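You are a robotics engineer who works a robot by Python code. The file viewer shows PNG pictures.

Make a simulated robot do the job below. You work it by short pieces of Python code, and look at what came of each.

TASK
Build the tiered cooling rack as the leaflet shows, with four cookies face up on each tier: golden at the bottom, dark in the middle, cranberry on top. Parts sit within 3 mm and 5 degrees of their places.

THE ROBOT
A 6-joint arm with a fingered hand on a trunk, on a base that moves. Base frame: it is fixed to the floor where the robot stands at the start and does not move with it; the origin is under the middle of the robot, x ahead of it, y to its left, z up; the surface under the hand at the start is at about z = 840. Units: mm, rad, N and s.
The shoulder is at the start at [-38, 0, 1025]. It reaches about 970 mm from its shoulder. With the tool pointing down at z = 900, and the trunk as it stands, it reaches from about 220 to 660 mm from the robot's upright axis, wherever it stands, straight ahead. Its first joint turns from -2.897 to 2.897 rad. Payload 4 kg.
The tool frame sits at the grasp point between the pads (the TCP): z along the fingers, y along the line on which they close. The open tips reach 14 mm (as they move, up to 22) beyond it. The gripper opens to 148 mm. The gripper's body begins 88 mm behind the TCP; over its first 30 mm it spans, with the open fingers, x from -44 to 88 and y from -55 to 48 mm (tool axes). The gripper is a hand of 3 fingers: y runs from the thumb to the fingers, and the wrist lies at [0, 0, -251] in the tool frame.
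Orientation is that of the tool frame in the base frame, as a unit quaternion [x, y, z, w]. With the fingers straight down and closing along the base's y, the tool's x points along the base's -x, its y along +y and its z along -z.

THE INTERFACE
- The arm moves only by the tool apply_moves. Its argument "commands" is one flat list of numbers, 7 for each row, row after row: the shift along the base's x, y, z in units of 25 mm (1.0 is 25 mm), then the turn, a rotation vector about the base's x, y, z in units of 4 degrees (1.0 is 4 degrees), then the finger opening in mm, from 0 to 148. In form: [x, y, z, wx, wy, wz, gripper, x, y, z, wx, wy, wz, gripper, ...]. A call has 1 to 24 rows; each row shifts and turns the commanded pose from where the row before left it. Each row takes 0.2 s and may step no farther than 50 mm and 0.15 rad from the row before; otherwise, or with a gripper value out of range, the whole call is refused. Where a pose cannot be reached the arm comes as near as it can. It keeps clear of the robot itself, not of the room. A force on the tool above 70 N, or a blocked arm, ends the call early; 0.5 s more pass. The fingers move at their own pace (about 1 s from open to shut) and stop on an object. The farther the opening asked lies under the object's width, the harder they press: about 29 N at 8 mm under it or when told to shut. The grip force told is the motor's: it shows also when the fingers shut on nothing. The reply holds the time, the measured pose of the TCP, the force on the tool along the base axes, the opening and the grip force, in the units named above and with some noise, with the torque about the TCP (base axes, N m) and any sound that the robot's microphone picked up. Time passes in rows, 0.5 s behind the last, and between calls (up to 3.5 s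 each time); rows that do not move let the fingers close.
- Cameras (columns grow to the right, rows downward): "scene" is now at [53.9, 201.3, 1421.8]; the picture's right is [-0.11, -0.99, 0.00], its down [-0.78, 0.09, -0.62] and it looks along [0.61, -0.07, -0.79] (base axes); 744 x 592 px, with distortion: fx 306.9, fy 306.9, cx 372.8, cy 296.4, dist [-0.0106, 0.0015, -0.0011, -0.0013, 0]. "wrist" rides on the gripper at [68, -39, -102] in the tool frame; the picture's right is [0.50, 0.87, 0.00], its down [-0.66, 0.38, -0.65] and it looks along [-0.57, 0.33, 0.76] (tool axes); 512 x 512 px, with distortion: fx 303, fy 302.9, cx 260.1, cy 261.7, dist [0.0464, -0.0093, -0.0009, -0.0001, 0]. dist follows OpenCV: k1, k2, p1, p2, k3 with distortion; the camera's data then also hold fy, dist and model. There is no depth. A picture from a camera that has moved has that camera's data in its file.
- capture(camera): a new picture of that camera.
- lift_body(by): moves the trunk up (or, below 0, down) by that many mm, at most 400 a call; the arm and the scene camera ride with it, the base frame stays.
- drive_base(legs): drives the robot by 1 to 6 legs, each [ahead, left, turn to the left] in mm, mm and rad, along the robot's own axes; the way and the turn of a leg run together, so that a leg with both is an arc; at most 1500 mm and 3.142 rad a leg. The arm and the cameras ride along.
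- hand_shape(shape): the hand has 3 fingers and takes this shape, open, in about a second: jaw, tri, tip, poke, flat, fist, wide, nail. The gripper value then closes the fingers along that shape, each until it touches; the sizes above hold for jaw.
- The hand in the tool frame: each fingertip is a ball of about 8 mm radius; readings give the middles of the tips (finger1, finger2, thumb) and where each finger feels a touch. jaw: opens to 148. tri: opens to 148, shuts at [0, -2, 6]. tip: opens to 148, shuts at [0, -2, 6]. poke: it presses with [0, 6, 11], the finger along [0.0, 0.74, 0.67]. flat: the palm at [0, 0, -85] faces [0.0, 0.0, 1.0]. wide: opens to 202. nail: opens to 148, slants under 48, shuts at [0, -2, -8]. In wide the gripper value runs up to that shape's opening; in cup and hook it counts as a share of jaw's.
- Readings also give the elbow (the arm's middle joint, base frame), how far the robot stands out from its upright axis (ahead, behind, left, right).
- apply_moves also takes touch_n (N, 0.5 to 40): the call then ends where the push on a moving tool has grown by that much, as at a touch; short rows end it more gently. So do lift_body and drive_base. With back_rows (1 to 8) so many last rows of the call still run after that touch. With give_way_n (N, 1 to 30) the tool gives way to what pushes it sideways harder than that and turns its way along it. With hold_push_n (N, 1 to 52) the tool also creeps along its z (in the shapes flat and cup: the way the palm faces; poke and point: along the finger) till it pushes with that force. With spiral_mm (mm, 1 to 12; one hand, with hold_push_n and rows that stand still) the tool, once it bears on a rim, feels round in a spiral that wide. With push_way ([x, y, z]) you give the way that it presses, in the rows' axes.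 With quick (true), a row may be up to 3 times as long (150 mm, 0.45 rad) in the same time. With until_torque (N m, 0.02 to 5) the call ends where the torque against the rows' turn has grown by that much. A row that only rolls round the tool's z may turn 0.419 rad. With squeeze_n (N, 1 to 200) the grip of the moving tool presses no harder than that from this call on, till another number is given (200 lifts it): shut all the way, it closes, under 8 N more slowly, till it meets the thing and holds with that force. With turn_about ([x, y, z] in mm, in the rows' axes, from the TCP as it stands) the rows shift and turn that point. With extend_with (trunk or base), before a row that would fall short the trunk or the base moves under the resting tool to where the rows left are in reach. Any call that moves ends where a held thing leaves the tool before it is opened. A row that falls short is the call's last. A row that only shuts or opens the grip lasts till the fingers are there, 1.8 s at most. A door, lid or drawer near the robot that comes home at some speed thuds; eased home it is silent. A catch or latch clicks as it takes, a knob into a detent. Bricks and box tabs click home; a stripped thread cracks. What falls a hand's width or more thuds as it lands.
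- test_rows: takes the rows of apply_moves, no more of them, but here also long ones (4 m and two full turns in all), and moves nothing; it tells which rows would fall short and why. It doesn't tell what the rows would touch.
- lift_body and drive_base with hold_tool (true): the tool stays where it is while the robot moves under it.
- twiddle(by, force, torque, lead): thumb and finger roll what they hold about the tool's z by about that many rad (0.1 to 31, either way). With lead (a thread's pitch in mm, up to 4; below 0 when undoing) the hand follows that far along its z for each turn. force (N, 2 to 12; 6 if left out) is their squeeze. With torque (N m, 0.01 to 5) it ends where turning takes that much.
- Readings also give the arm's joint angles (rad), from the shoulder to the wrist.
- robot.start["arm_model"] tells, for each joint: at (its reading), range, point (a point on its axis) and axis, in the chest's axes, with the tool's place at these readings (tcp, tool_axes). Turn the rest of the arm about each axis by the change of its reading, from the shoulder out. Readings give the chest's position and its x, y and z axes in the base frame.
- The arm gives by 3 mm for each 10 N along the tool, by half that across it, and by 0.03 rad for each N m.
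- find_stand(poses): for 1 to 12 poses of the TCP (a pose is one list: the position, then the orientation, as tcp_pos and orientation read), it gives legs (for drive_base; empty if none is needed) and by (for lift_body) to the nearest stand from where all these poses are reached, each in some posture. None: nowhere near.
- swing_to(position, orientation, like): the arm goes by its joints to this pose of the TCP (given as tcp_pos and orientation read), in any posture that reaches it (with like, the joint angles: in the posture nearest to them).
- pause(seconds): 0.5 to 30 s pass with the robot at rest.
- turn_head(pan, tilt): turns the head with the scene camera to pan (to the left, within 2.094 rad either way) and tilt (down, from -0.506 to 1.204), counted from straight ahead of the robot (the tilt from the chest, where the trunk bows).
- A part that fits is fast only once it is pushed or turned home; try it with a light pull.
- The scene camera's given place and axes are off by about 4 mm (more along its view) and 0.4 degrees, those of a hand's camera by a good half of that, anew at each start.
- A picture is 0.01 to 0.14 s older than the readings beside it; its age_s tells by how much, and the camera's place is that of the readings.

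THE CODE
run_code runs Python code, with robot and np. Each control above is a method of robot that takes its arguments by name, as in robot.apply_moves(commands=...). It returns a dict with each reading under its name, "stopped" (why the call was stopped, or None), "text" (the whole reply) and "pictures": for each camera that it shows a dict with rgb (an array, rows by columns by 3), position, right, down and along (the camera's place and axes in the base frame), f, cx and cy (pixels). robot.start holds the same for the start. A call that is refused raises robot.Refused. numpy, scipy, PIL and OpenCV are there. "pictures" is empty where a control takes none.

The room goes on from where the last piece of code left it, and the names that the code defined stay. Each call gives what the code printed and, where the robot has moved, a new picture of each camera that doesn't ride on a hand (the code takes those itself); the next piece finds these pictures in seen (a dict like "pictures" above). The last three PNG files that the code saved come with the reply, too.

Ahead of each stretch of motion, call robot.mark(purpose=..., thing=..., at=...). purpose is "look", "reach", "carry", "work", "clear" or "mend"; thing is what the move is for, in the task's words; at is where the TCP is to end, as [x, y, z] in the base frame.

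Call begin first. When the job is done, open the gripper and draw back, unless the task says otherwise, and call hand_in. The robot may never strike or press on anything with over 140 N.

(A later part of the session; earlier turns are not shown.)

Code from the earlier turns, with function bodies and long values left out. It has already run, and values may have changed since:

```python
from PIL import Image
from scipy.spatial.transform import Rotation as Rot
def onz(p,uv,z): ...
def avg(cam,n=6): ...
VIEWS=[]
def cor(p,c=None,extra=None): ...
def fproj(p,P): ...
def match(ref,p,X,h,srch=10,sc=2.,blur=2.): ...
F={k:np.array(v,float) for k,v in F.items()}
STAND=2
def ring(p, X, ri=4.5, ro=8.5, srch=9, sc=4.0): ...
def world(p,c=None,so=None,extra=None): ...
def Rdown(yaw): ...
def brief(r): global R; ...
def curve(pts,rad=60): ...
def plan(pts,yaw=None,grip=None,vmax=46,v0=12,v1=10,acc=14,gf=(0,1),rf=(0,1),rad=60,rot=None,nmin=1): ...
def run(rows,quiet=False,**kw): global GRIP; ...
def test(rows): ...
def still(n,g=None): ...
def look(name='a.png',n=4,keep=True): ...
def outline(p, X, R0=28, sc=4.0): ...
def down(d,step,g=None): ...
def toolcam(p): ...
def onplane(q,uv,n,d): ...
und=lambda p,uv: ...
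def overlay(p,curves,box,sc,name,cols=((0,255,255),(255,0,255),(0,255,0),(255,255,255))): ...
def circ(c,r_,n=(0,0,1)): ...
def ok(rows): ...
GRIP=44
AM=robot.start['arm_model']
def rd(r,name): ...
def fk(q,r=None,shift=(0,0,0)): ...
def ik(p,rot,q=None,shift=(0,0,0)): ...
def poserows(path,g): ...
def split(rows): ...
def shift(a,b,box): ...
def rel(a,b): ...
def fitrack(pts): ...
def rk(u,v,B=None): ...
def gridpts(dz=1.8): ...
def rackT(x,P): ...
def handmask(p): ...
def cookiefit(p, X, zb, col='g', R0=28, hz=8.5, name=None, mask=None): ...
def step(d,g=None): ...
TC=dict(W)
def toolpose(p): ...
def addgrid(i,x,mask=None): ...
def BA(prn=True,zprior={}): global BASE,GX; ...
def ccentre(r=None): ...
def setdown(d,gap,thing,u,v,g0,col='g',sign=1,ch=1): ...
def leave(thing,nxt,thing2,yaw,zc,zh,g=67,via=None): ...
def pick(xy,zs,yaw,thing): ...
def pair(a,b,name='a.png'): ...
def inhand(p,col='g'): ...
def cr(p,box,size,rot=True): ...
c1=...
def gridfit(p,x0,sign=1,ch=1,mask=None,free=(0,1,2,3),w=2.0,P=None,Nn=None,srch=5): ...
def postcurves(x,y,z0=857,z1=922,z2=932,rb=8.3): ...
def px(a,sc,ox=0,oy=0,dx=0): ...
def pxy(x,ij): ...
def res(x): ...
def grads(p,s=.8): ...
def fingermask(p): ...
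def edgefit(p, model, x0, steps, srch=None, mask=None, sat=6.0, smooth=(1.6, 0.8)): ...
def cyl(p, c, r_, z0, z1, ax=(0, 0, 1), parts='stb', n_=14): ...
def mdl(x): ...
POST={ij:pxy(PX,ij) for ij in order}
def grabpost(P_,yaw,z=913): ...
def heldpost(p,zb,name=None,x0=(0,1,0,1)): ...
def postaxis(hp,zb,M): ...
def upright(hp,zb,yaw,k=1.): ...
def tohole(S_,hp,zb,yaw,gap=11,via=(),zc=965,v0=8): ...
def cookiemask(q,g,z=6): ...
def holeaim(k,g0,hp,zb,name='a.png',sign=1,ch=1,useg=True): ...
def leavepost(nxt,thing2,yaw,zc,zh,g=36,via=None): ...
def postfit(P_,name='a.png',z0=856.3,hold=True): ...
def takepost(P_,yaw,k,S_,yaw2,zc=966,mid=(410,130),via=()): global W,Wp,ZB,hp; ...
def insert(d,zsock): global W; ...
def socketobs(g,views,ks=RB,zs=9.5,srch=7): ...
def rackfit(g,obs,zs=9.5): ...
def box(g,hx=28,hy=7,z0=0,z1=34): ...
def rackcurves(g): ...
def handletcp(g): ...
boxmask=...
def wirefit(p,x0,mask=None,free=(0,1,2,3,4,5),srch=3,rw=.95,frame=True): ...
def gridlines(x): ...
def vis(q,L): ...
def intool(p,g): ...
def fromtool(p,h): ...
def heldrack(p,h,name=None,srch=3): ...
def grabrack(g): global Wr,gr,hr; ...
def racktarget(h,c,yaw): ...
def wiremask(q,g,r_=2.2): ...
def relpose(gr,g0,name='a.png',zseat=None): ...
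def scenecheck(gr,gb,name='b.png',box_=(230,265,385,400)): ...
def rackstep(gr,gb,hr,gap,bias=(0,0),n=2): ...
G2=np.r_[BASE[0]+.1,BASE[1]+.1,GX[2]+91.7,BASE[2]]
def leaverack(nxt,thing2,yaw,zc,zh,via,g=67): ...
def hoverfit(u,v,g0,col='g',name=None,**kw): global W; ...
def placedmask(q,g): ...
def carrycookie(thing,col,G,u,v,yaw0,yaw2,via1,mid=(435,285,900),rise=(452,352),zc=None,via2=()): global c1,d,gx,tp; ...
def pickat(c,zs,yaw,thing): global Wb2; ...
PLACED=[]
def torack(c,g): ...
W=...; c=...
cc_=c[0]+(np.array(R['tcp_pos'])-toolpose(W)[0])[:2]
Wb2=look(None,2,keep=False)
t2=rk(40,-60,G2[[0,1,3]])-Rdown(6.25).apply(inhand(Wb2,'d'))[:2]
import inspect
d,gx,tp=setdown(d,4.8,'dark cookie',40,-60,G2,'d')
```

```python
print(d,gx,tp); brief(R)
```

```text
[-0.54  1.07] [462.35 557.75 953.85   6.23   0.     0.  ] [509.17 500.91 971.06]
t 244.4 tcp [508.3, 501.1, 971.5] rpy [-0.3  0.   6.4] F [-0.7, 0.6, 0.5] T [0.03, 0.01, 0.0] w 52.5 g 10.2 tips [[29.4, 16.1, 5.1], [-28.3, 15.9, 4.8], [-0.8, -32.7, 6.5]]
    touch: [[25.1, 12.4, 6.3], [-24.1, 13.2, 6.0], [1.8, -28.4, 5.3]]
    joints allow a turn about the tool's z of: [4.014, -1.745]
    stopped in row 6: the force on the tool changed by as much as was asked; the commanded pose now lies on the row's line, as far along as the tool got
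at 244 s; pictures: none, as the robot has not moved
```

```python
PLACED.append((40,-60))
def pick(xy,zs,yaw,thing,sq=10):
    robot.mark(purpose='reach',thing=thing,at=[xy[0],xy[1],zs+15])
    rows=plan([(xy[0],xy[1],zs+30),(xy[0],xy[1],zs+17.5)],yaw=yaw,v0=8,v1=4,acc=6,rad=8)
    assert ok(rows)
    run(rows)
    run(np.vstack([still(3),still(3,40)]),squeeze_n=sq,hold_push_n=8)
    return look(None,2,keep=False)
p0=np.array(R['tcp_pos'])
for yaw in (-53.75,-20,0,-90):
    rows=plan([(p0[0],p0[1],1025),(440,340,1020),(304,225,930),(304,225,890),(304,225,855)],yaw=yaw,grip=67,v0=10,vmax=48,rad=30,rf=(.1,.8),gf=(.2,.8))
    print(yaw,len(rows),robot.test_rows(commands=[round(float(x),5) for x in rows[:24].ravel()])['text'][:400])
print(R['text'])
```

```text
-53.75 14 every row is in reach
fingertips at the last pose, as now bent (base frame): [[300.0, 257.0, 850.0], [334.0, 210.0, 850.0], [278.0, 205.0, 849.0]]
-20 14 every row is in reach
fingertips at the last pose, as now bent (base frame): [[283.0, 249.0, 850.0], [337.0, 229.0, 850.0], [293.0, 193.0, 849.0]]
0 14 every row is in reach
fingertips at the last pose, as now bent (base frame): [[275.0, 240.0, 850.0], [333.0, 240.0, 850.0], [304.0, 191.0, 849.0]]
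-90 20 every row is in reach
fingertips at the last pose, as now bent (base frame): [[321.0, 253.0, 850.0], [320.0, 195.0, 850.0], [271.0, 225.0, 849.0]]
time_s: 244.4
tcp_pos: [508.3, 501.1, 971.5]
orientation: [-0.056, 0.998, -0.003, 0.0]
contact_force: [-0.7, 0.6, 0.5]
wrist_torque: [0.03, 0.01, 0.0]
width: 52.5
gripper_force: 10.2
shape: jaw
fingertips: [[29.4, 16.1, 5.1], [-28.3, 15.9, 4.8], [-0.8, -32.7, 6.5]]
touch: [[25.1, 12.4, 6.3], [-24.1, 13.2, 6.0], [1.8, -28.4, 5.3]]
joint angles: [-0.49, 0.635, 0.0, 1.553, -0.063, 0.878, -1.152]
elbow: [260.3, 359.6, 1416.0]
joints allow a turn about the tool's z of: [4.014, -1.745]
trunk travel left (down, up): [-305.0, 12.0]
robot x, y, heading: [25.1, 238.8, -0.003]
stands out: [549.0, 260.0, 343.0, 260.0]
chest position: [-18.6, 239.8, 1160.4]
chest axes: [[0.9959, 0.0008, -0.0907], [-0.0008, 1.0, 0.0], [0.0907, 0.0001, 0.9959]]
head pan, tilt: [-0.115, 0.904]
stops so far: 1
stopped in row 6: the force on the tool changed by as much as was asked; the commanded pose now lies on the row's line, as far along as the tool got
at 244 s; pictures: scene
```

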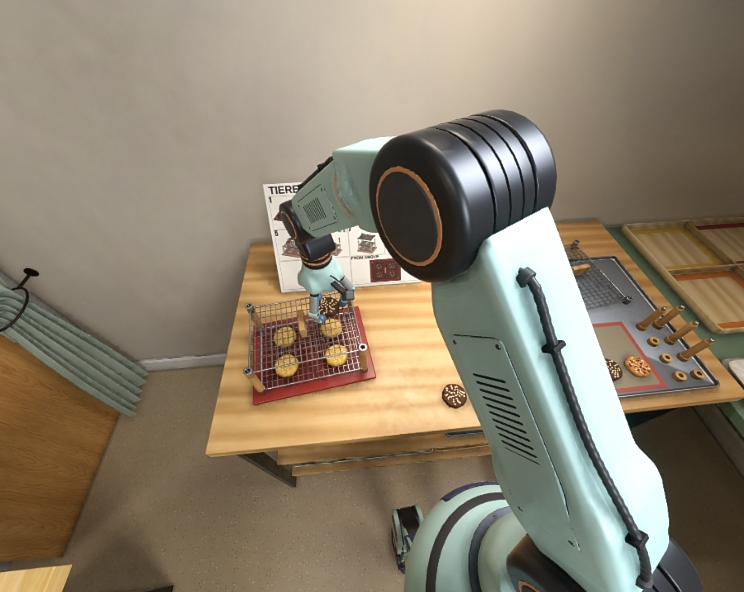

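```python
def jpath(rows,q=None,p=None,rot=None,every=1):
    p=np.array(R['tcp_pos'],float) if p is None else np.array(p,float); rot=Rot.from_quat(R['orientation']) if rot is None else rot
    for i,r_ in enumerate(rows):
        for k in range(3):
            p=p+r_[:3]*25/3; rot=Rot.from_rotvec(np.radians(r_[3:6]*4/3))*rot; q,e=ik(p,rot,q)
        if i%every==0 or i==len(rows)-1: print(i,p.round(0),q.round(2),round(e,1))
    return q,p,rot
rows=plan([(p0[0],p0[1],1025),(440,340,1020),(304,225,930),(304,225,890),(304,225,855)],yaw=-53.75,grip=67,v0=10,vmax=48,rad=30,rf=(.1,.8),gf=(.2,.8))
jpath(rows)
print([ (j['range']) for j in AM['joints']] if 'joints' in AM else AM.keys())
```

```text
0 [508. 501. 981.] [-0.49  0.62  0.    1.55 -0.06  0.89 -1.15] 0.0
1 [ 508.  501. 1003.] [-0.49  0.59  0.    1.54 -0.06  0.94 -1.15] 0.0
2 [ 499.  479. 1024.] [-0.47  0.51  0.    1.6  -0.06  0.95 -1.13] 0.0
3 [ 482.  438. 1023.] [-0.41  0.44  0.    1.74 -0.05  0.89 -1.05] 0.0
4 [ 464.  398. 1022.] [-0.34  0.37  0.    1.85 -0.05  0.83 -0.98] 0.0
5 [ 447.  357. 1020.] [-0.27  0.31  0.    1.96 -0.04  0.79 -0.92] 0.0
6 [ 421.  324. 1008.] [-0.21  0.26  0.    2.08 -0.03  0.71 -0.85] 0.0
7 [391. 299. 988.] [-0.16  0.24  0.    2.21 -0.03  0.61 -0.77] 0.0
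8 [361. 273. 968.] [-0.1   0.22  0.    2.32 -0.02  0.51 -0.69] 0.0
9 [331. 248. 948.] [-0.03  0.22  0.    2.43 -0.01  0.4  -0.64] 0.0
10 [306. 226. 921.] [ 0.05  0.27  0.    2.52  0.02  0.27 -0.69] 0.0
11 [304. 225. 886.] [ 0.05  0.38  0.    2.52  0.03  0.15 -0.71] 0.0
12 [304. 225. 864.] [ 0.05  0.46  0.    2.51  0.06  0.08 -0.74] 0.0
13 [304. 225. 855.] [ 0.05  0.49  0.    2.51  0.09  0.05 -0.78] 0.0
dict_keys(['at', 'range', 'point', 'axis', 'slides', 'tcp', 'tool_axes'])
at 244 s; pictures: none, as the robot has not moved
```

```python
if leave('dark cookie',(304,225),'dark cookie',-53.75,1022,893,via=[(440,340,1015),(304,225,925)]):
    W=look('a.png'); c,rr,npt,e=cookiefit(world(W),(304,225),840,'d',hz=10.8,name='b.png'); print(c,rr,npt,e,toolpose(W)[0])
```

```text
t 245.7 tcp [510.2, 501.1, 971.8] rpy [-0.3  0.2  6.4] F [0.0, 0.8, 1.3] T [0.03, 0.06, -0.02] w 68.4 g 0.1 tips [[37.2, 20.8, 5.2], [-37.1, 21.5, 4.8], [0.8, -40.9, 6.5]]
    mean force: [-0.47, -0.24, 0.69]
    touch: [[35.7, 23.2, 15.2], -, -]
    joints allow a turn about the tool's z of: [4.014, -1.745]
t 248.8 tcp [303.5, 224.3, 892.2] rpy [ -0.1  -0.1 -54. ] F [-0.6, 0.3, -0.2] T [-0.01, 0.03, -0.01] w 67.0 g 0.1 tips [[35.5, 20.6, 5.6], [-35.5, 21.0, 6.8], [0.8, -40.9, 6.5]]
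    joints allow a turn about the tool's z of: [3.665, -2.269]
[301.6  226.98] 27.4 85 0.4 [303.14 223.34 891.31]
at 249 s; pictures: scene, a.png, b.png
```

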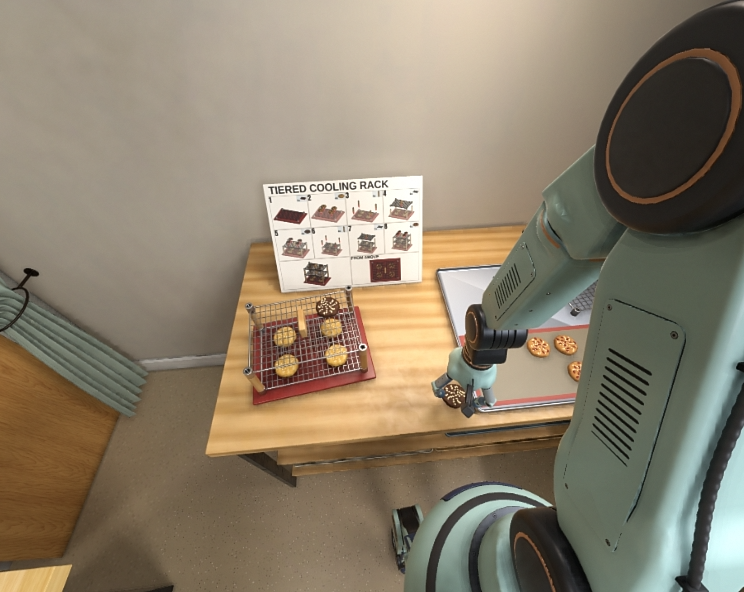

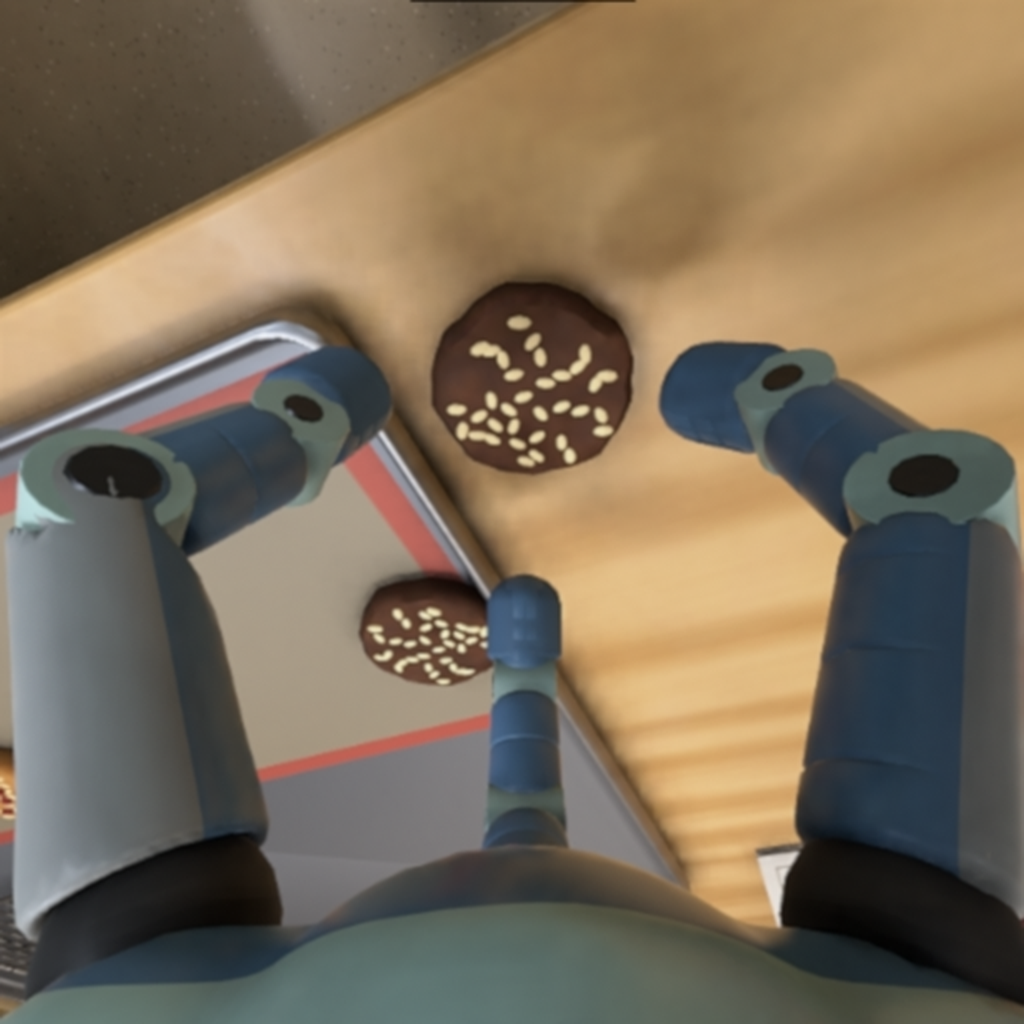

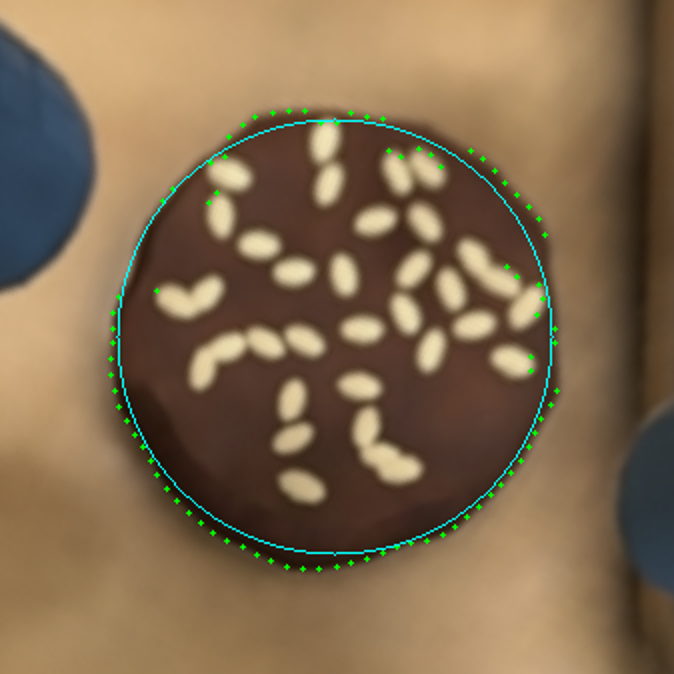

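```python
pickat(c,840,-53.75,'dark cookie'); print(ccentre())
if R['width']>48:
    print(carrycookie('dark cookie','d',G2,40,60,-53.75,-53.75,[],mid=(385,280,902),rise=(440,350),zc=1016))
```

```text
t 249.8 tcp [301.5, 228.5, 858.3] rpy [ -0.2  -0.1 -53.5] F [-0.1, 0.0, -0.4] T [0.02, 0.0, 0.0] w 67.0 g 0.0 tips [[35.5, 20.6, 5.6], [-35.5, 21.0, 6.8], [0.8, -40.9, 6.5]]
    joints allow a turn about the tool's z of: [4.014, -2.618]
t 251.6 tcp [301.6, 228.0, 854.8] rpy [  0.   -0.3 -53.5] F [0.9, -0.4, 6.8] T [0.01, -0.13, 0.03] w 51.8 g 9.8 tips [[27.9, 15.7, 5.0], [-29.7, 18.4, 5.0], [-0.3, -32.0, 5.8]]
    mean force: [1.07, -0.06, 5.72]
    touch: [[23.7, 13.6, 7.4], [-26.5, 14.2, 8.9], [0.0, -27.4, 6.0]]
    joints allow a turn about the tool's z of: [4.189, -2.793]
(array([-1.56,  0.85, 28.29]), array([2.4, 3.9, 0.2]))
t 253.7 tcp [384.0, 280.0, 898.1] rpy [  0.4   0.1 -54. ] F [0.4, 0.5, -0.3] T [0.02, 0.02, -0.01] w 51.7 g 10.2 tips [[27.9, 15.7, 5.0], [-31.5, 17.5, 6.0], [-0.5, -31.7, 5.7]]
    touch: [[23.1, 12.6, 4.6], [-26.5, 13.1, 5.9], [-0.5, -26.7, 5.8]]
    joints allow a turn about the tool's z of: [3.491, -2.443]
shift [-1.13  0.03 -1.17 -0.93] (array([-1.82,  0.83, 27.56]), array([-0.4, -0.1,  0.1]))
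t 254.9 tcp [406.5, 306.5, 943.9] rpy [  0.1   0.2 -54. ] F [-0.3, -0.1, 0.3] T [0.0, 0.01, -0.03] w 32.2 g 10.2 tips [[10.8, 5.7, 0.2], [-11.4, 7.0, -0.3], [-0.3, -16.9, 1.6]]
    joints allow a turn about the tool's z of: [3.316, -2.443]
    stopped in row 5: the held thing left the tool; the commanded pose is now the measured one
False
at 255 s; pictures: scene
```

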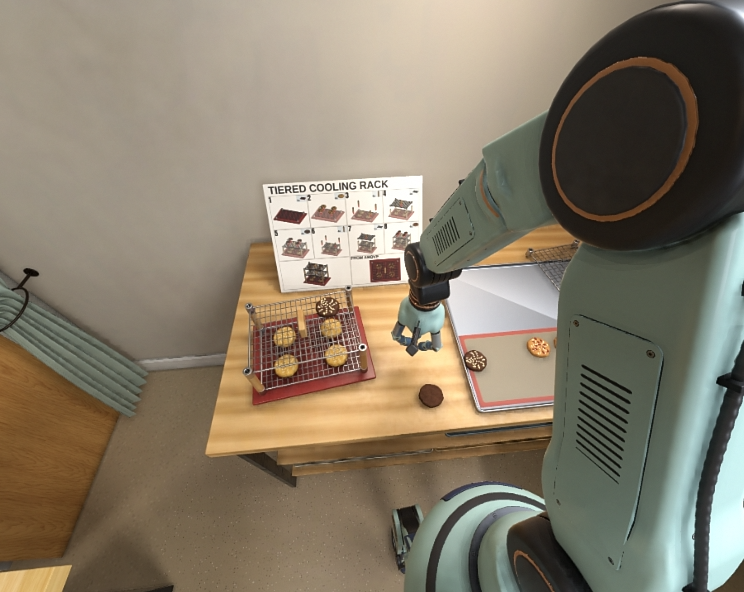

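```python
a=cr(Wb2,(170,160,350,330),(720,680),False); b=cr(c1,(170,160,350,330),(720,680),False)
Image.fromarray(np.hstack([a,b])).save('a.png')
Wn=look('b.png',4)
S=avg('scene',8); S['cam']='scene'; S['stand']=STAND
Image.fromarray(S['rgb'][320:440,380:520]).resize((980,840),Image.LANCZOS).save('c.png')
print(onz(world(S),[431,395],850))
print(R['text'])
```

```text
[[309.2  280.54 850.  ]]
time_s: 254.9
tcp_pos: [406.5, 306.5, 943.9]
orientation: [0.454, 0.891, 0.001, -0.001]
contact_force: [-0.3, -0.1, 0.3]
wrist_torque: [0.0, 0.01, -0.03]
width: 32.2
gripper_force: 10.2
shape: jaw
fingertips: [[10.8, 5.7, 0.2], [-11.4, 7.0, -0.3], [-0.3, -16.9, 1.6]]
joint angles: [-0.171, 0.363, 0.0, 2.178, -0.028, 0.51, -0.433]
elbow: [207.0, 265.9, 1474.7]
joints allow a turn about the tool's z of: [3.316, -2.443]
trunk travel left (down, up): [-305.0, 12.0]
robot x, y, heading: [25.2, 238.8, -0.003]
stands out: [442.0, 260.0, 342.0, 260.0]
chest position: [-18.3, 239.3, 1160.4]
chest axes: [[0.9959, 0.0008, -0.0908], [-0.0008, 1.0, 0.0004], [0.0908, -0.0004, 0.9959]]
head pan, tilt: [-0.115, 0.904]
stops so far: 1
stopped in row 5: the held thing left the tool; the commanded pose is now the measured one
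at 255 s; pictures: a.png, b.png, c.png
```

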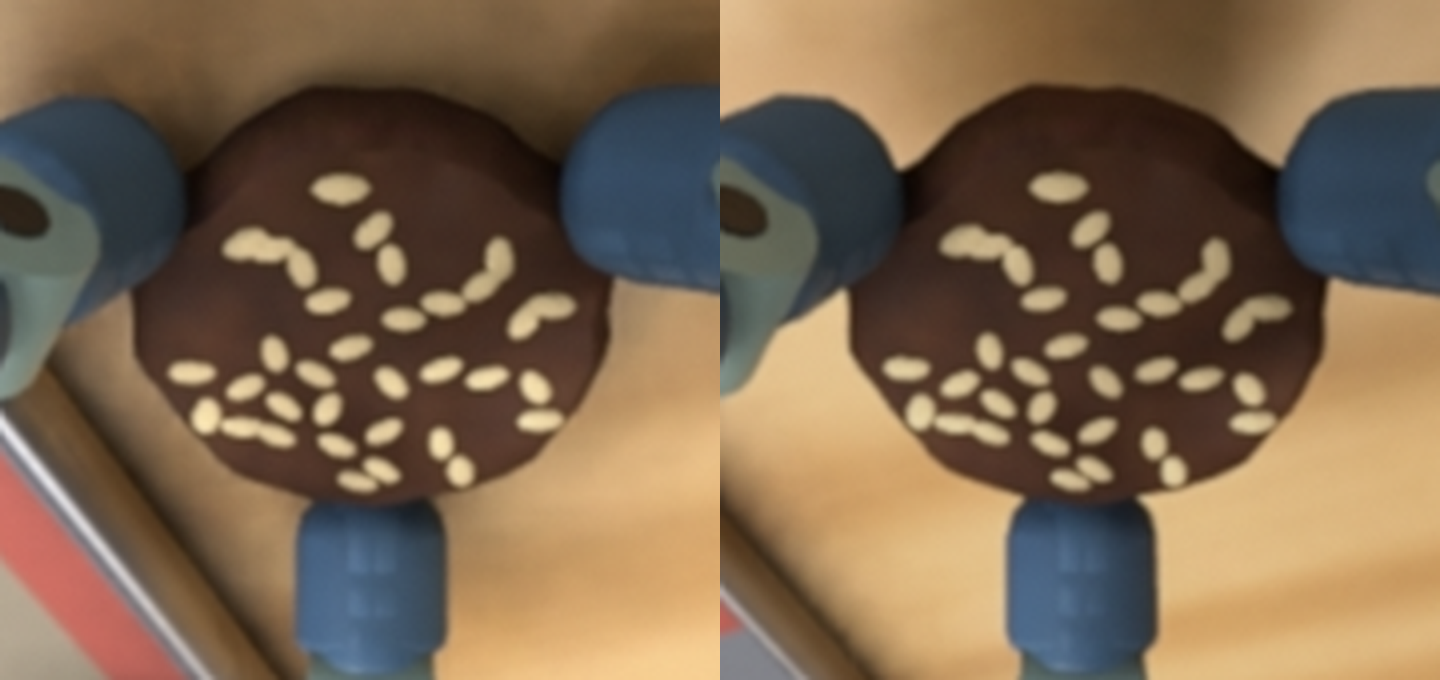

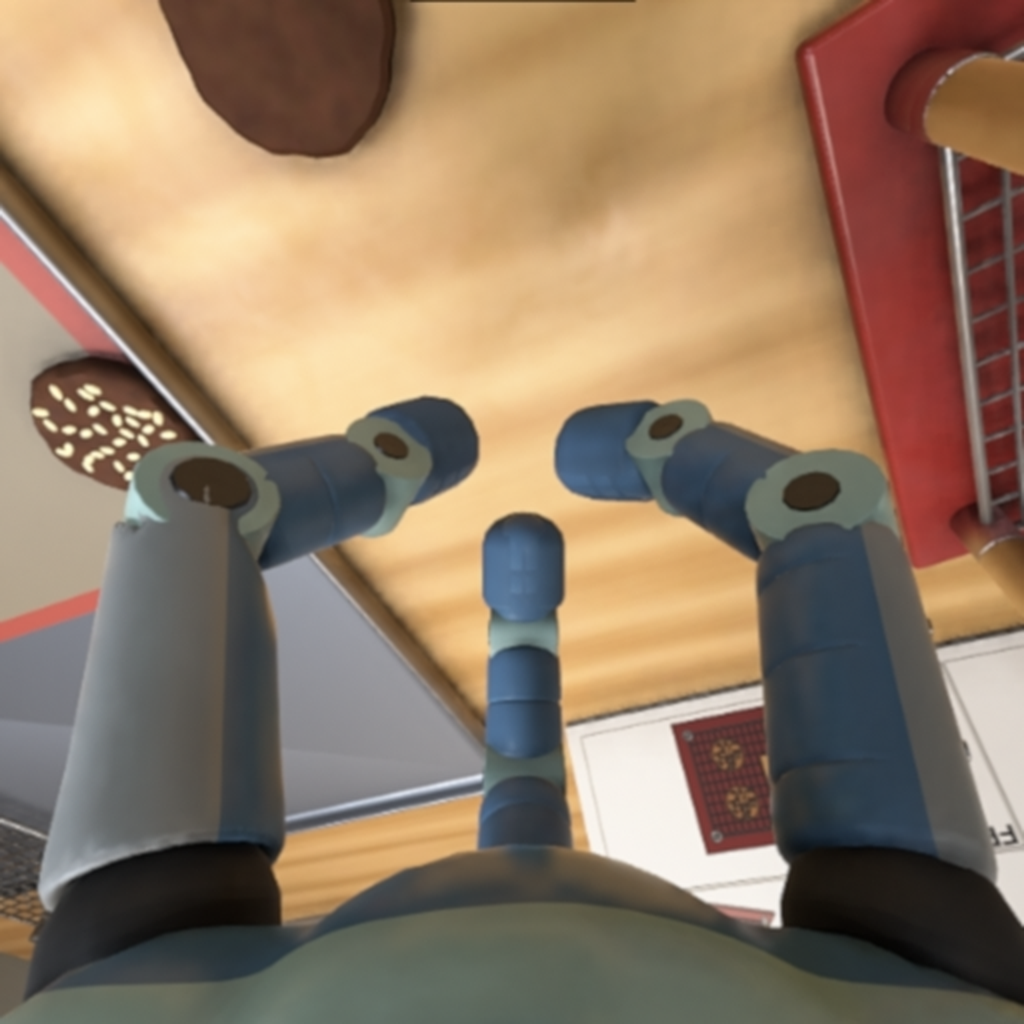

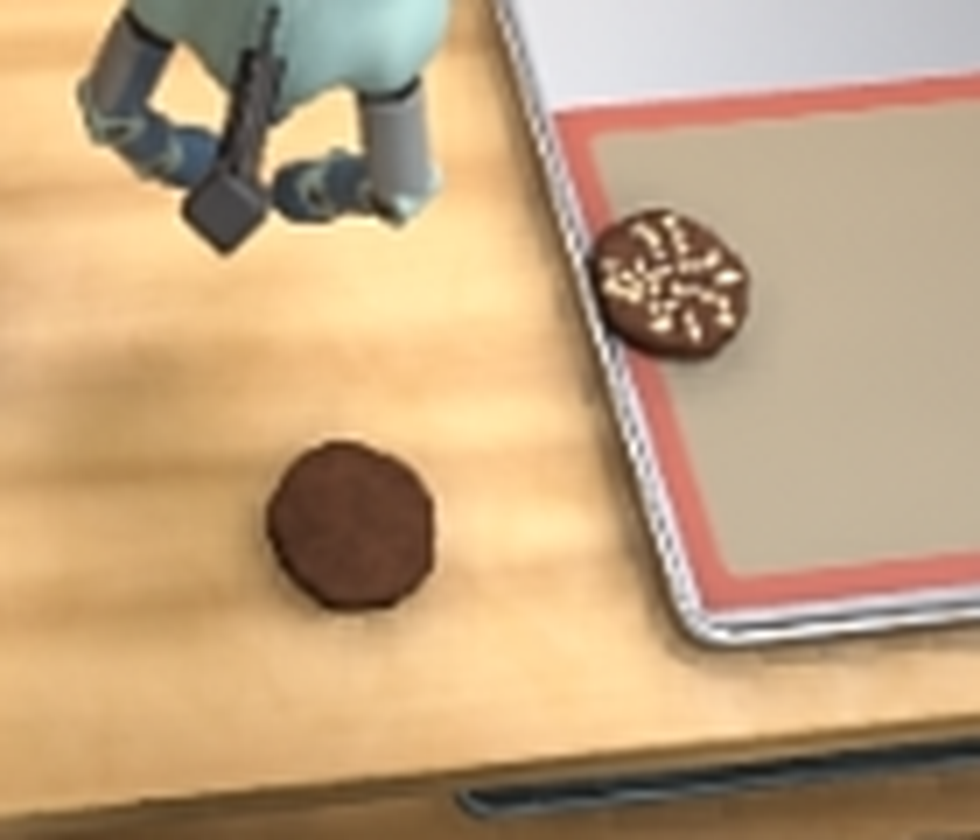

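```python
print(robot.start.keys())
print(robot.start['text'][:2500])
print([x for x in dir(robot) if not x.startswith('_')])
print(POST, F)
c4d,rr,npt,e=cookiefit(world(Wn),(309,280),840,'d',hz=10.8); print(c4d,rr,npt,e)
print(len(VIEWS))
for i,v in enumerate(VIEWS): print(i,v['cam'],v['stand'],np.round(v['position']), np.round(v.get('tcp',[0])))
```

```text
dict_keys(['stopped', 'text', 'time_s', 'tcp_pos', 'orientation', 'contact_force', 'wrist_torque', 'width', 'gripper_force', 'shape', 'fingertips', 'joint angles', 'elbow', 'trunk travel left (down, up)', 'robot x, y, heading', 'stands out', 'chest position', 'chest axes', 'head pan, tilt', 'pictures', 'arm_model'])
time_s: 0.0
tcp_pos: [332.0, -96.6, 1107.8]
orientation: [0.0, 1.0, 0.001, -0.001]
contact_force: [-0.5, 0.5, -0.6]
wrist_torque: [-0.01, 0.0, -0.04]
width: 148.0
gripper_force: 0.0
shape: jaw
fingertips: [[70.6, 40.2, 5.5], [-71.4, 40.5, 5.7], [0.2, -81.9, 5.5]]
joint angles: [0.312, -0.183, 0.0, 1.799, 0.059, 1.346, -1.89]
elbow: [2.8, 7.1, 1399.4]
trunk travel left (down, up): [-175.0, 142.0]
robot x, y, heading: [-2.7, 0.6, -0.004]
stands out: [414.0, 313.0, 343.0, 260.0]
chest position: [-67.4, 2.1, 1031.3]
chest axes: [[0.9823, 0.0, -0.1875], [0.0, 1.0, 0.0], [0.1875, 0.0, 0.9823]]
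head pan, tilt: [-0.115, 0.904]
['Refused', 'start']
{(3, 0): array([ 421.12, -327.37]), (3, 1): array([ 419.9 , -375.34]), (2, 0): array([ 373.16, -326.15]), (2, 1): array([ 371.94, -374.11]), (1, 0): array([ 325.2 , -324.92]), (1, 1): array([ 323.97, -372.89]), (0, 0): array([ 277.24, -323.7 ]), (0, 1): array([ 276.01, -371.66])} {'g1': array([398.46,  51.48, 854.31]), 'c1': array([395.75, -25.53, 855.87]), 'c2': array([393.63, -99.38, 856.15]), 'g2': array([ 393.18, -173.39,  853.49]), 'g3': array([ 391.64, -249.25,  852.51]), 'd1': array([321.8 ,  51.11, 855.87]), 'g4': array([319.99, -22.4 , 855.19]), 'c3': array([317.51, -97.48, 856.84]), 'd2': array([ 316.26, -171.99,  858.08]), 'c4': array([ 310.91, -233.26,  854.55]), 'd3': array([381.1 , 148.86, 855.45]), 'd4': array([299.46, 222.35, 850.01]), 'm1': array([461., 168., 843.]), 'm2': array([272., 168., 843.]), 'm3': array([ 452., -291.,  843.]), 'm4': array([ 266., -291.,  843.]), 'b1': array([390.65, 428.19, 872.15]), 'b2': array([559.64, 446.67, 872.15]), 'b3': array([533.56, 685.25, 872.15]), 'b4': array([364.57, 666.77, 872.15]), 'r1': array([473.37,  43.49, 865.18]), 'r2': array([576.12, -91.44, 866.61]), 'r3': array([ 486.72, -170.96,  866.14])}
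[314.93 279.23] 24.6 90 0.82
48
0 scene 0 [  54.  201. 1422.] [0]
1 scene 0 [  43.  201. 1555.] [0]
2 scene 1 [  72.  316. 1555.] [0]
3 scene 2 [  68.  438. 1555.] [0]
4 wrist 0 [ 263. -137. 1210.] [ 332.  -97. 1108.]
5 wrist 0 [ 260. -135. 1340.] [0]
6 wrist 1 [ 291.  -21. 1340.] [0]
7 wrist 2 [ 287.  101. 1340.] [0]
8 wrist 2 [ 326.   51. 1018.] [403.  50. 916.]
9 wrist 2 [326.  54. 964.] [405.  54. 862.]
10 wrist 2 [326.  43. 963.] [405.  53. 860.]
11 wrist 2 [ 409.  377. 1058.] [486. 384. 956.]
12 wrist 2 [ 408.  377. 1058.] [486. 384. 956.]
13 wrist 2 [ 464.  267. 1028.] [520. 210. 925.]
14 wrist 2 [ 481.  285. 1029.] [559. 293. 926.]
15 wrist 2 [434. 494. 991.] [512. 503. 888.]
16 wrist 2 [434. 490. 982.] [512. 499. 880.]
17 wrist 2 [433. 494. 982.] [511. 502. 880.]
18 wrist 2 [ 316. -172.  995.] [ 394. -173.  891.]
19 scene 2 [  68.  440. 1555.] [0]
20 wrist 2 [ 379.  307. 1008.] [458. 310. 906.]
21 wrist 2 [418. 611. 986.] [496. 618. 885.]
22 wrist 2 [418. 611. 982.] [497. 618. 880.]
23 wrist 2 [280.  48. 991.] [319. -19. 889.]
24 wrist 2 [370. 675. 988.] [417. 611. 886.]
25 wrist 2 [371. 673. 982.] [418. 609. 879.]
26 wrist 2 [ 312. -246.  994.] [ 390. -246.  890.]
27 wrist 2 [379. 554. 986.] [428. 490. 884.]
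28 wrist 2 [379. 551. 983.] [427. 488. 881.]
29 wrist 2 [ 222. -271. 1062.] [ 278. -328.  960.]
30 scene 2 [  68.  440. 1555.] [0]
31 wrist 2 [ 452.  669. 1050.] [530. 682. 948.]
32 wrist 2 [ 269. -267. 1061.] [ 325. -324.  959.]
33 wrist 2 [ 307.  718. 1054.] [361. 665. 950.]
34 wrist 2 [ 219. -319. 1060.] [ 274. -374.  957.]
35 wrist 2 [ 488.  484. 1056.] [555. 444. 953.]
36 wrist 2 [ 318. -270. 1064.] [ 373. -326.  960.]
37 wrist 2 [ 347.  494. 1052.] [389. 426. 950.]
38 wrist 2 [ 552.   84. 1023.] [624.  52. 921.]
39 scene 2 [  68.  440. 1555.] [0]
40 wrist 2 [251.  87. 990.] [324.  54. 886.]
41 scene 2 [  68.  440. 1555.] [0]
42 wrist 2 [ 400.  507. 1115.] [ 472.  473. 1012.]
43 wrist 2 [ 417.  410. 1095.] [481. 456. 992.]
44 wrist 2 [ 445.  456. 1080.] [509. 502. 977.]
45 wrist 2 [ 446.  455. 1074.] [508. 501. 972.]
46 wrist 2 [232. 256. 994.] [304. 224. 892.]
47 wrist 2 [ 333.  339. 1047.] [406. 306. 944.]
at 255 s; pictures: none, as the robot has not moved
```

```python
robot.mark(purpose='mend',thing='dark cookie',at=[312,280,893])
r=robot.hand_shape(shape='nail'); brief(r); GRIP=148.
rows=plan([(312,280,925),(312,280,893)],yaw=-60,grip=62,v0=12,v1=8,vmax=40,rad=30,gf=(0,.7))
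if ok(rows):
    run(np.vstack([rows]))
    W=look('a.png'); c,rr,npt,e=cookiefit(world(W),(312,280),840,'d',hz=10.8,name='b.png'); print(c,rr,npt,e,toolpose(W)[0])
```

```text
t 256.2 tcp [406.0, 306.8, 943.6] rpy [  0.   0. -54.] F [0.1, -0.6, 0.3] T [-0.01, 0.0, -0.02] w 143.0 g 0.0 tips [[70.6, 39.8, 7.1], [-69.7, 40.0, 6.9], [-0.1, -81.2, 8.0]]
t 257.9 tcp [309.8, 282.5, 893.6] rpy [  0.4  -0.  -60. ] F [-0.2, 0.3, -0.2] T [0.02, 0.02, 0.04] w 71.5 g 4.0 tips [[33.4, 20.2, 1.1], [-36.0, 21.1, 3.4], [0.3, -45.3, 4.9]]
    joints allow a turn about the tool's z of: [3.316, -2.618]
[311.57 281.63] 28.2 90 0.28 [309.66 281.3  892.29]
at 258 s; pictures: scene, a.png, b.png
```

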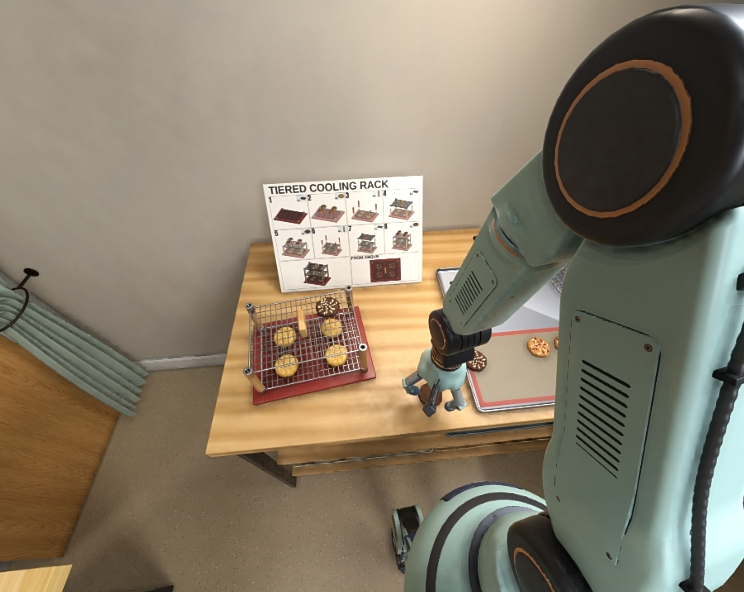

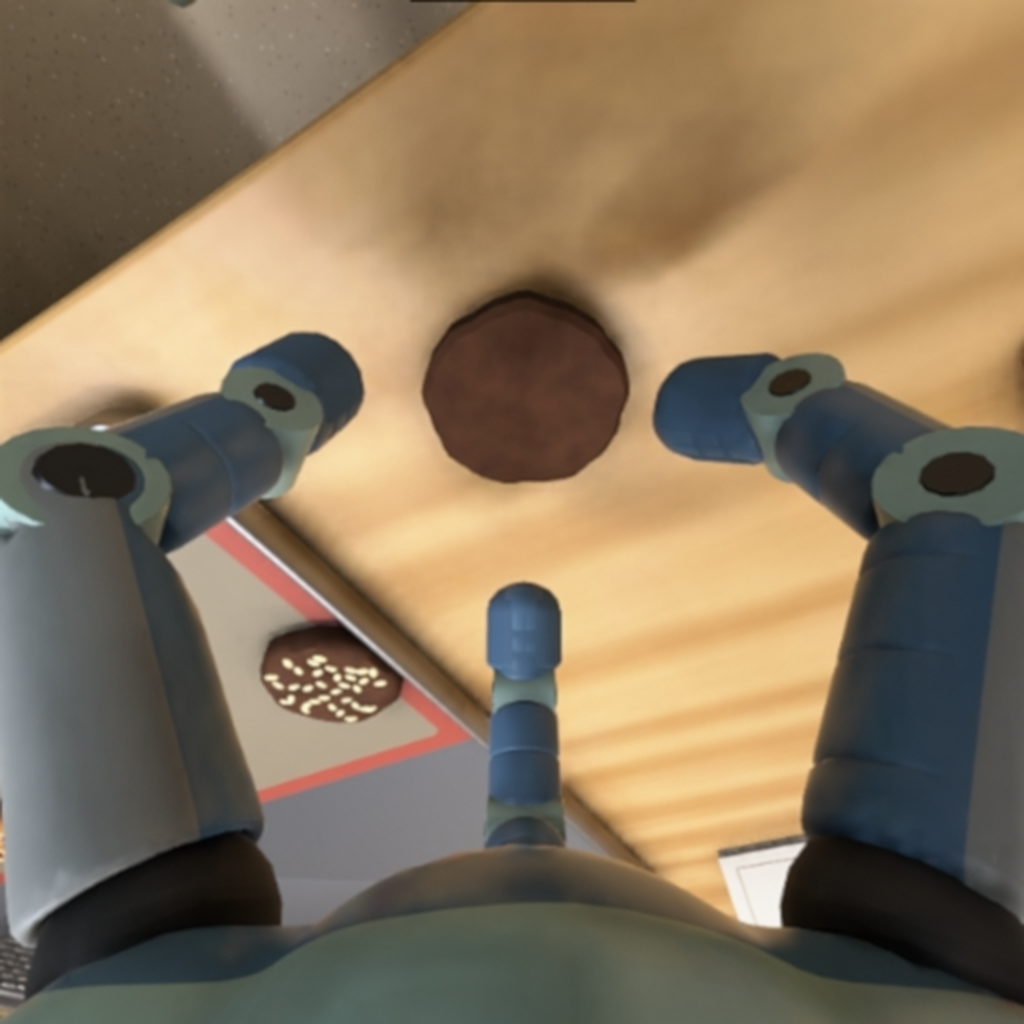

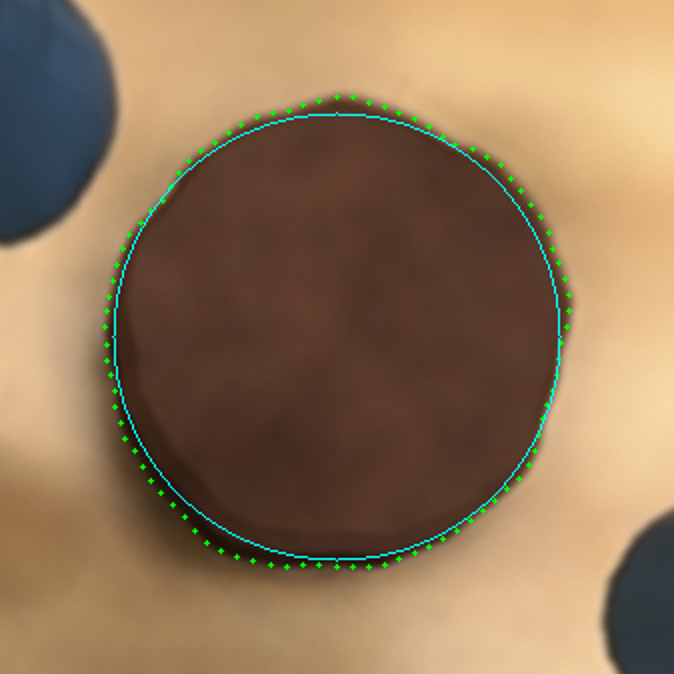

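```python
r=robot.pause(seconds=0.5); brief(r); print(r['text'])
W=look('a.png')
```

```text
t 258.5 tcp [309.8, 282.4, 893.6] rpy [  0.4  -0.  -60.3] F [-0.1, 0.0, -1.0] T [-0.01, -0.01, 0.0] w 62.9 g 1.5 tips [[32.0, 17.1, -0.2], [-31.9, 17.5, 0.4], [0.4, -38.4, 2.6]]
    mean force: [-0.34, 0.25, -0.06]
time_s: 258.5
tcp_pos: [309.8, 282.4, 893.6]
orientation: [0.502, 0.865, 0.003, 0.002]
contact_force: [-0.1, 0.0, -1.0]
mean force: [-0.34, 0.25, -0.06]
wrist_torque: [-0.01, -0.01, 0.0]
width: 62.9
gripper_force: 1.5
shape: nail
fingertips: [[32.0, 17.1, -0.2], [-31.9, 17.5, 0.4], [0.4, -38.4, 2.6]]
joint angles: [-0.138, 0.374, 0.0, 2.498, -0.059, 0.176, -0.325]
elbow: [212.3, 260.2, 1475.8]
trunk travel left (down, up): [-305.0, 12.0]
robot x, y, heading: [25.1, 238.8, -0.003]
stands out: [359.0, 260.0, 343.0, 260.0]
chest position: [-18.6, 239.8, 1160.4]
chest axes: [[0.9959, 0.0008, -0.0907], [-0.0008, 1.0, 0.0], [0.0907, 0.0001, 0.9959]]
head pan, tilt: [-0.115, 0.904]
stops so far: 1
at 258 s; pictures: scene, a.png
```

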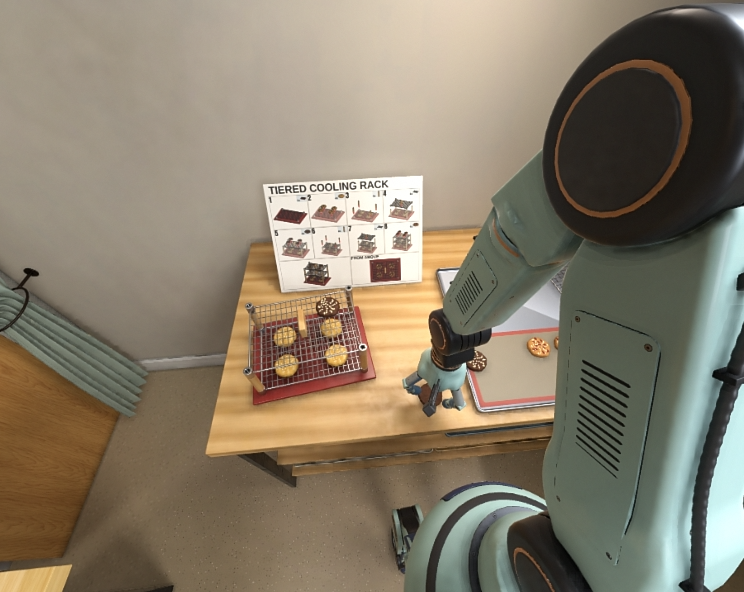

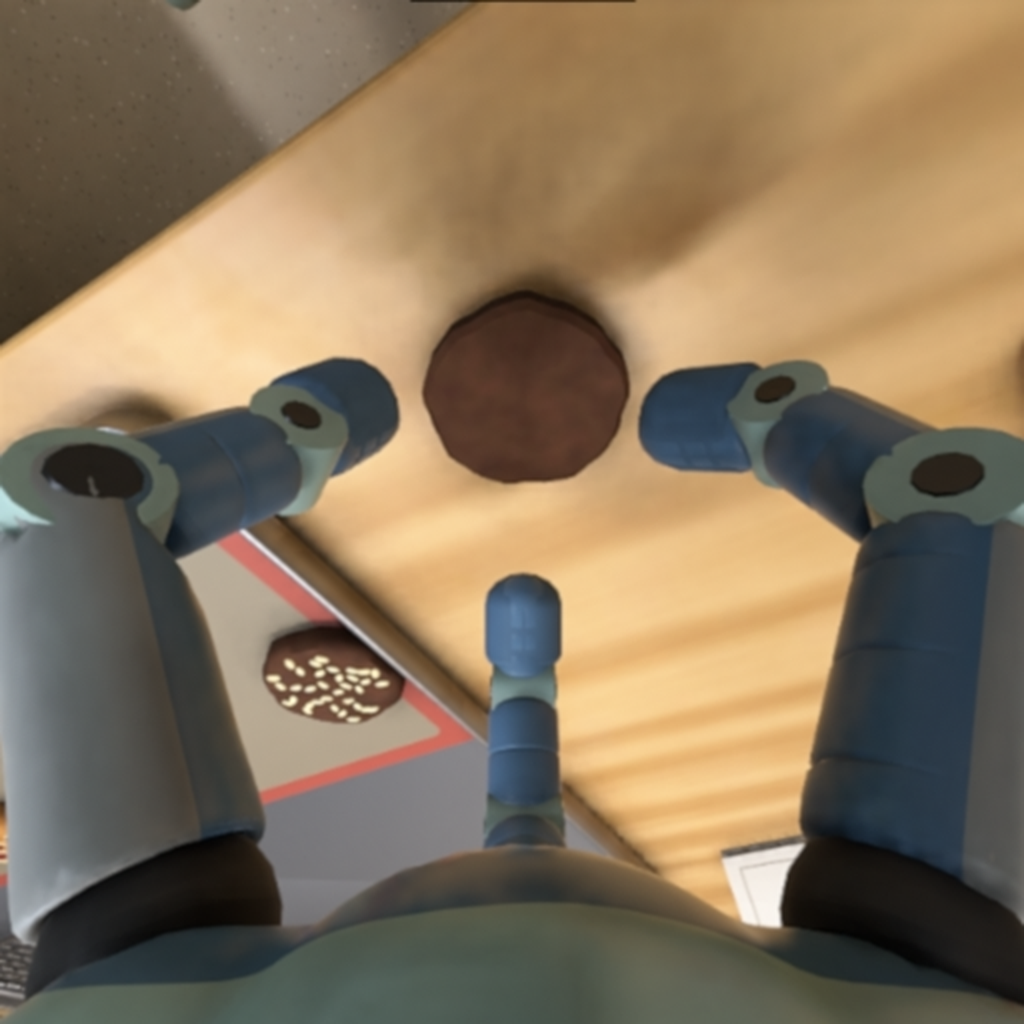

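```python
Wnail=W
qT=cor(TC)
def ray(q,uv):
    X=onz(q,uv,q['position'][2]+100)[0]; return X-q['position']
def side(uv,ang,off):
    d=ray(qT,uv); e=np.array([np.cos(np.radians(ang)),np.sin(np.radians(ang)),0]); n=np.array([-e[1],e[0],0]); n*=np.sign(n@qT['position'])
    t=(off-n@qT['position'])/(n@d); X=qT['position']+t*d; return np.array([X@e,X[2]]).round(1)
for nm,L_,R_ in (('jaw67',[(302,408),(115,473)],[(782,378),(924,476)]),('jaw52',[(338,422),(152,475)],[(743,389),(887,477)]),('nail62',[(300,415),(93,470)],[(775,388),(947,473)])):
    print(nm,'thumb',[side((np.array(u)-.5)/2,-90,9) for u in L_],'f1',[side((np.array(u)-.5)/2,30,9) for u in R_])
Image.fromarray(np.hstack([cr(v,(100,140,420,380),(640,480),False) for v in (VIEWS[46],Wnail)])).save('a.png')
```

```text
jaw67 thumb [array([ 47.9, -14.9]), array([ 63. , -43.8])] f1 [array([ 55.4, -11.5]), array([ 62.2, -43.7])]
jaw52 thumb [array([ 41.9, -14.3]), array([ 59.7, -41.9])] f1 [array([49.4, -9.6]), array([ 58.9, -41.7])]
nail62 thumb [array([ 47.7, -17. ]), array([ 65. , -44.6])] f1 [array([ 53.7, -13.3]), array([ 64.3, -44.6])]
at 258 s; pictures: a.png
```

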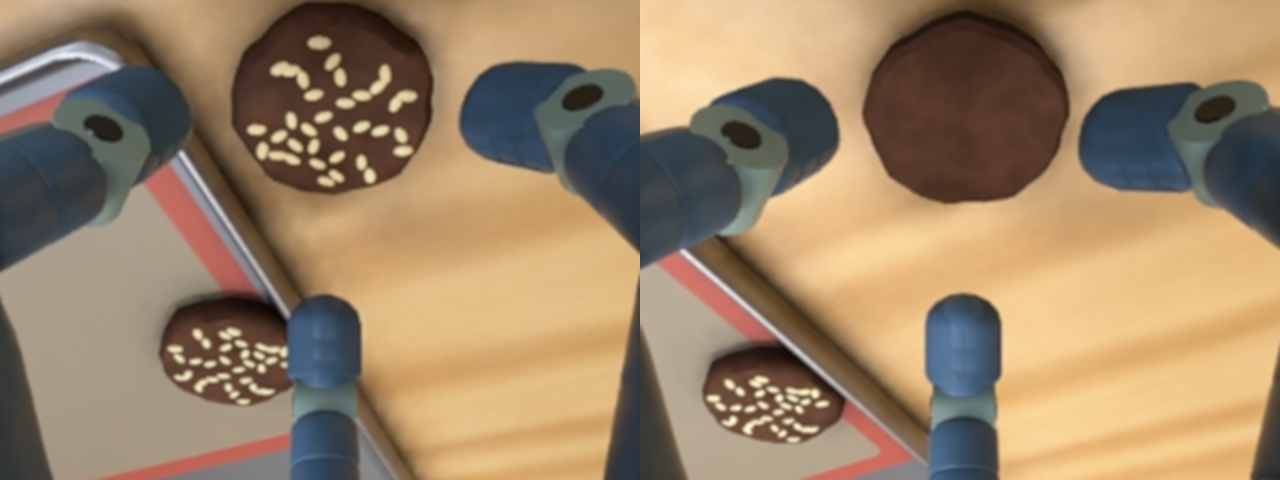

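```python
xy=c+(np.array(R['tcp_pos'])-toolpose(W)[0])[:2]
robot.mark(purpose='mend',thing='dark cookie',at=[xy[0],xy[1],850])
rows=plan([(xy[0],xy[1],868),(xy[0],xy[1],855.5)],yaw=-60,grip=69,gf=(0,.2),v0=8,v1=4,acc=6,rad=8)
assert ok(rows); run(rows)
run(np.vstack([still(3),still(3,40)]),squeeze_n=7,hold_push_n=10)
Wb2=look('a.png',6,keep=False); print(ccentre(), toolpose(Wb2)[0], rd(R,'joint angles'))
```

```text
t 260.0 tcp [311.2, 281.8, 855.0] rpy [ -0.3  -0.  -59.8] F [0.0, -0.7, -0.7] T [0.01, 0.01, 0.02] w 68.9 g 0.1 tips [[36.6, 21.1, 4.0], [-37.3, 21.2, 4.3], [-0.7, -42.6, 4.4]]
    joints allow a turn about the tool's z of: [3.316, -2.967]
t 261.7 tcp [312.5, 280.8, 848.2] rpy [ -0.2   0.  -59.7] F [0.4, 1.2, 1.3] T [-0.01, -0.04, -0.01] w 55.0 g 7.0 tips [[27.3, 14.9, -3.9], [-29.4, 16.1, -3.0], [0.5, -34.5, -3.0]]
    mean force: [0.17, 0.07, 3.55]
    touch: [[22.7, 12.8, -3.9], [-24.2, 12.6, -3.5], [-0.4, -27.4, -1.9]]
    joints allow a turn about the tool's z of: [3.316, -2.967]
(array([-0.69, -0.49, 26.91]), array([ 0. , -0.5,  1.1])) [311.58 282.11 847.72] [-0.14  0.52  0.    2.47 -0.22  0.07 -0.17]
at 262 s; pictures: scene, a.png
```

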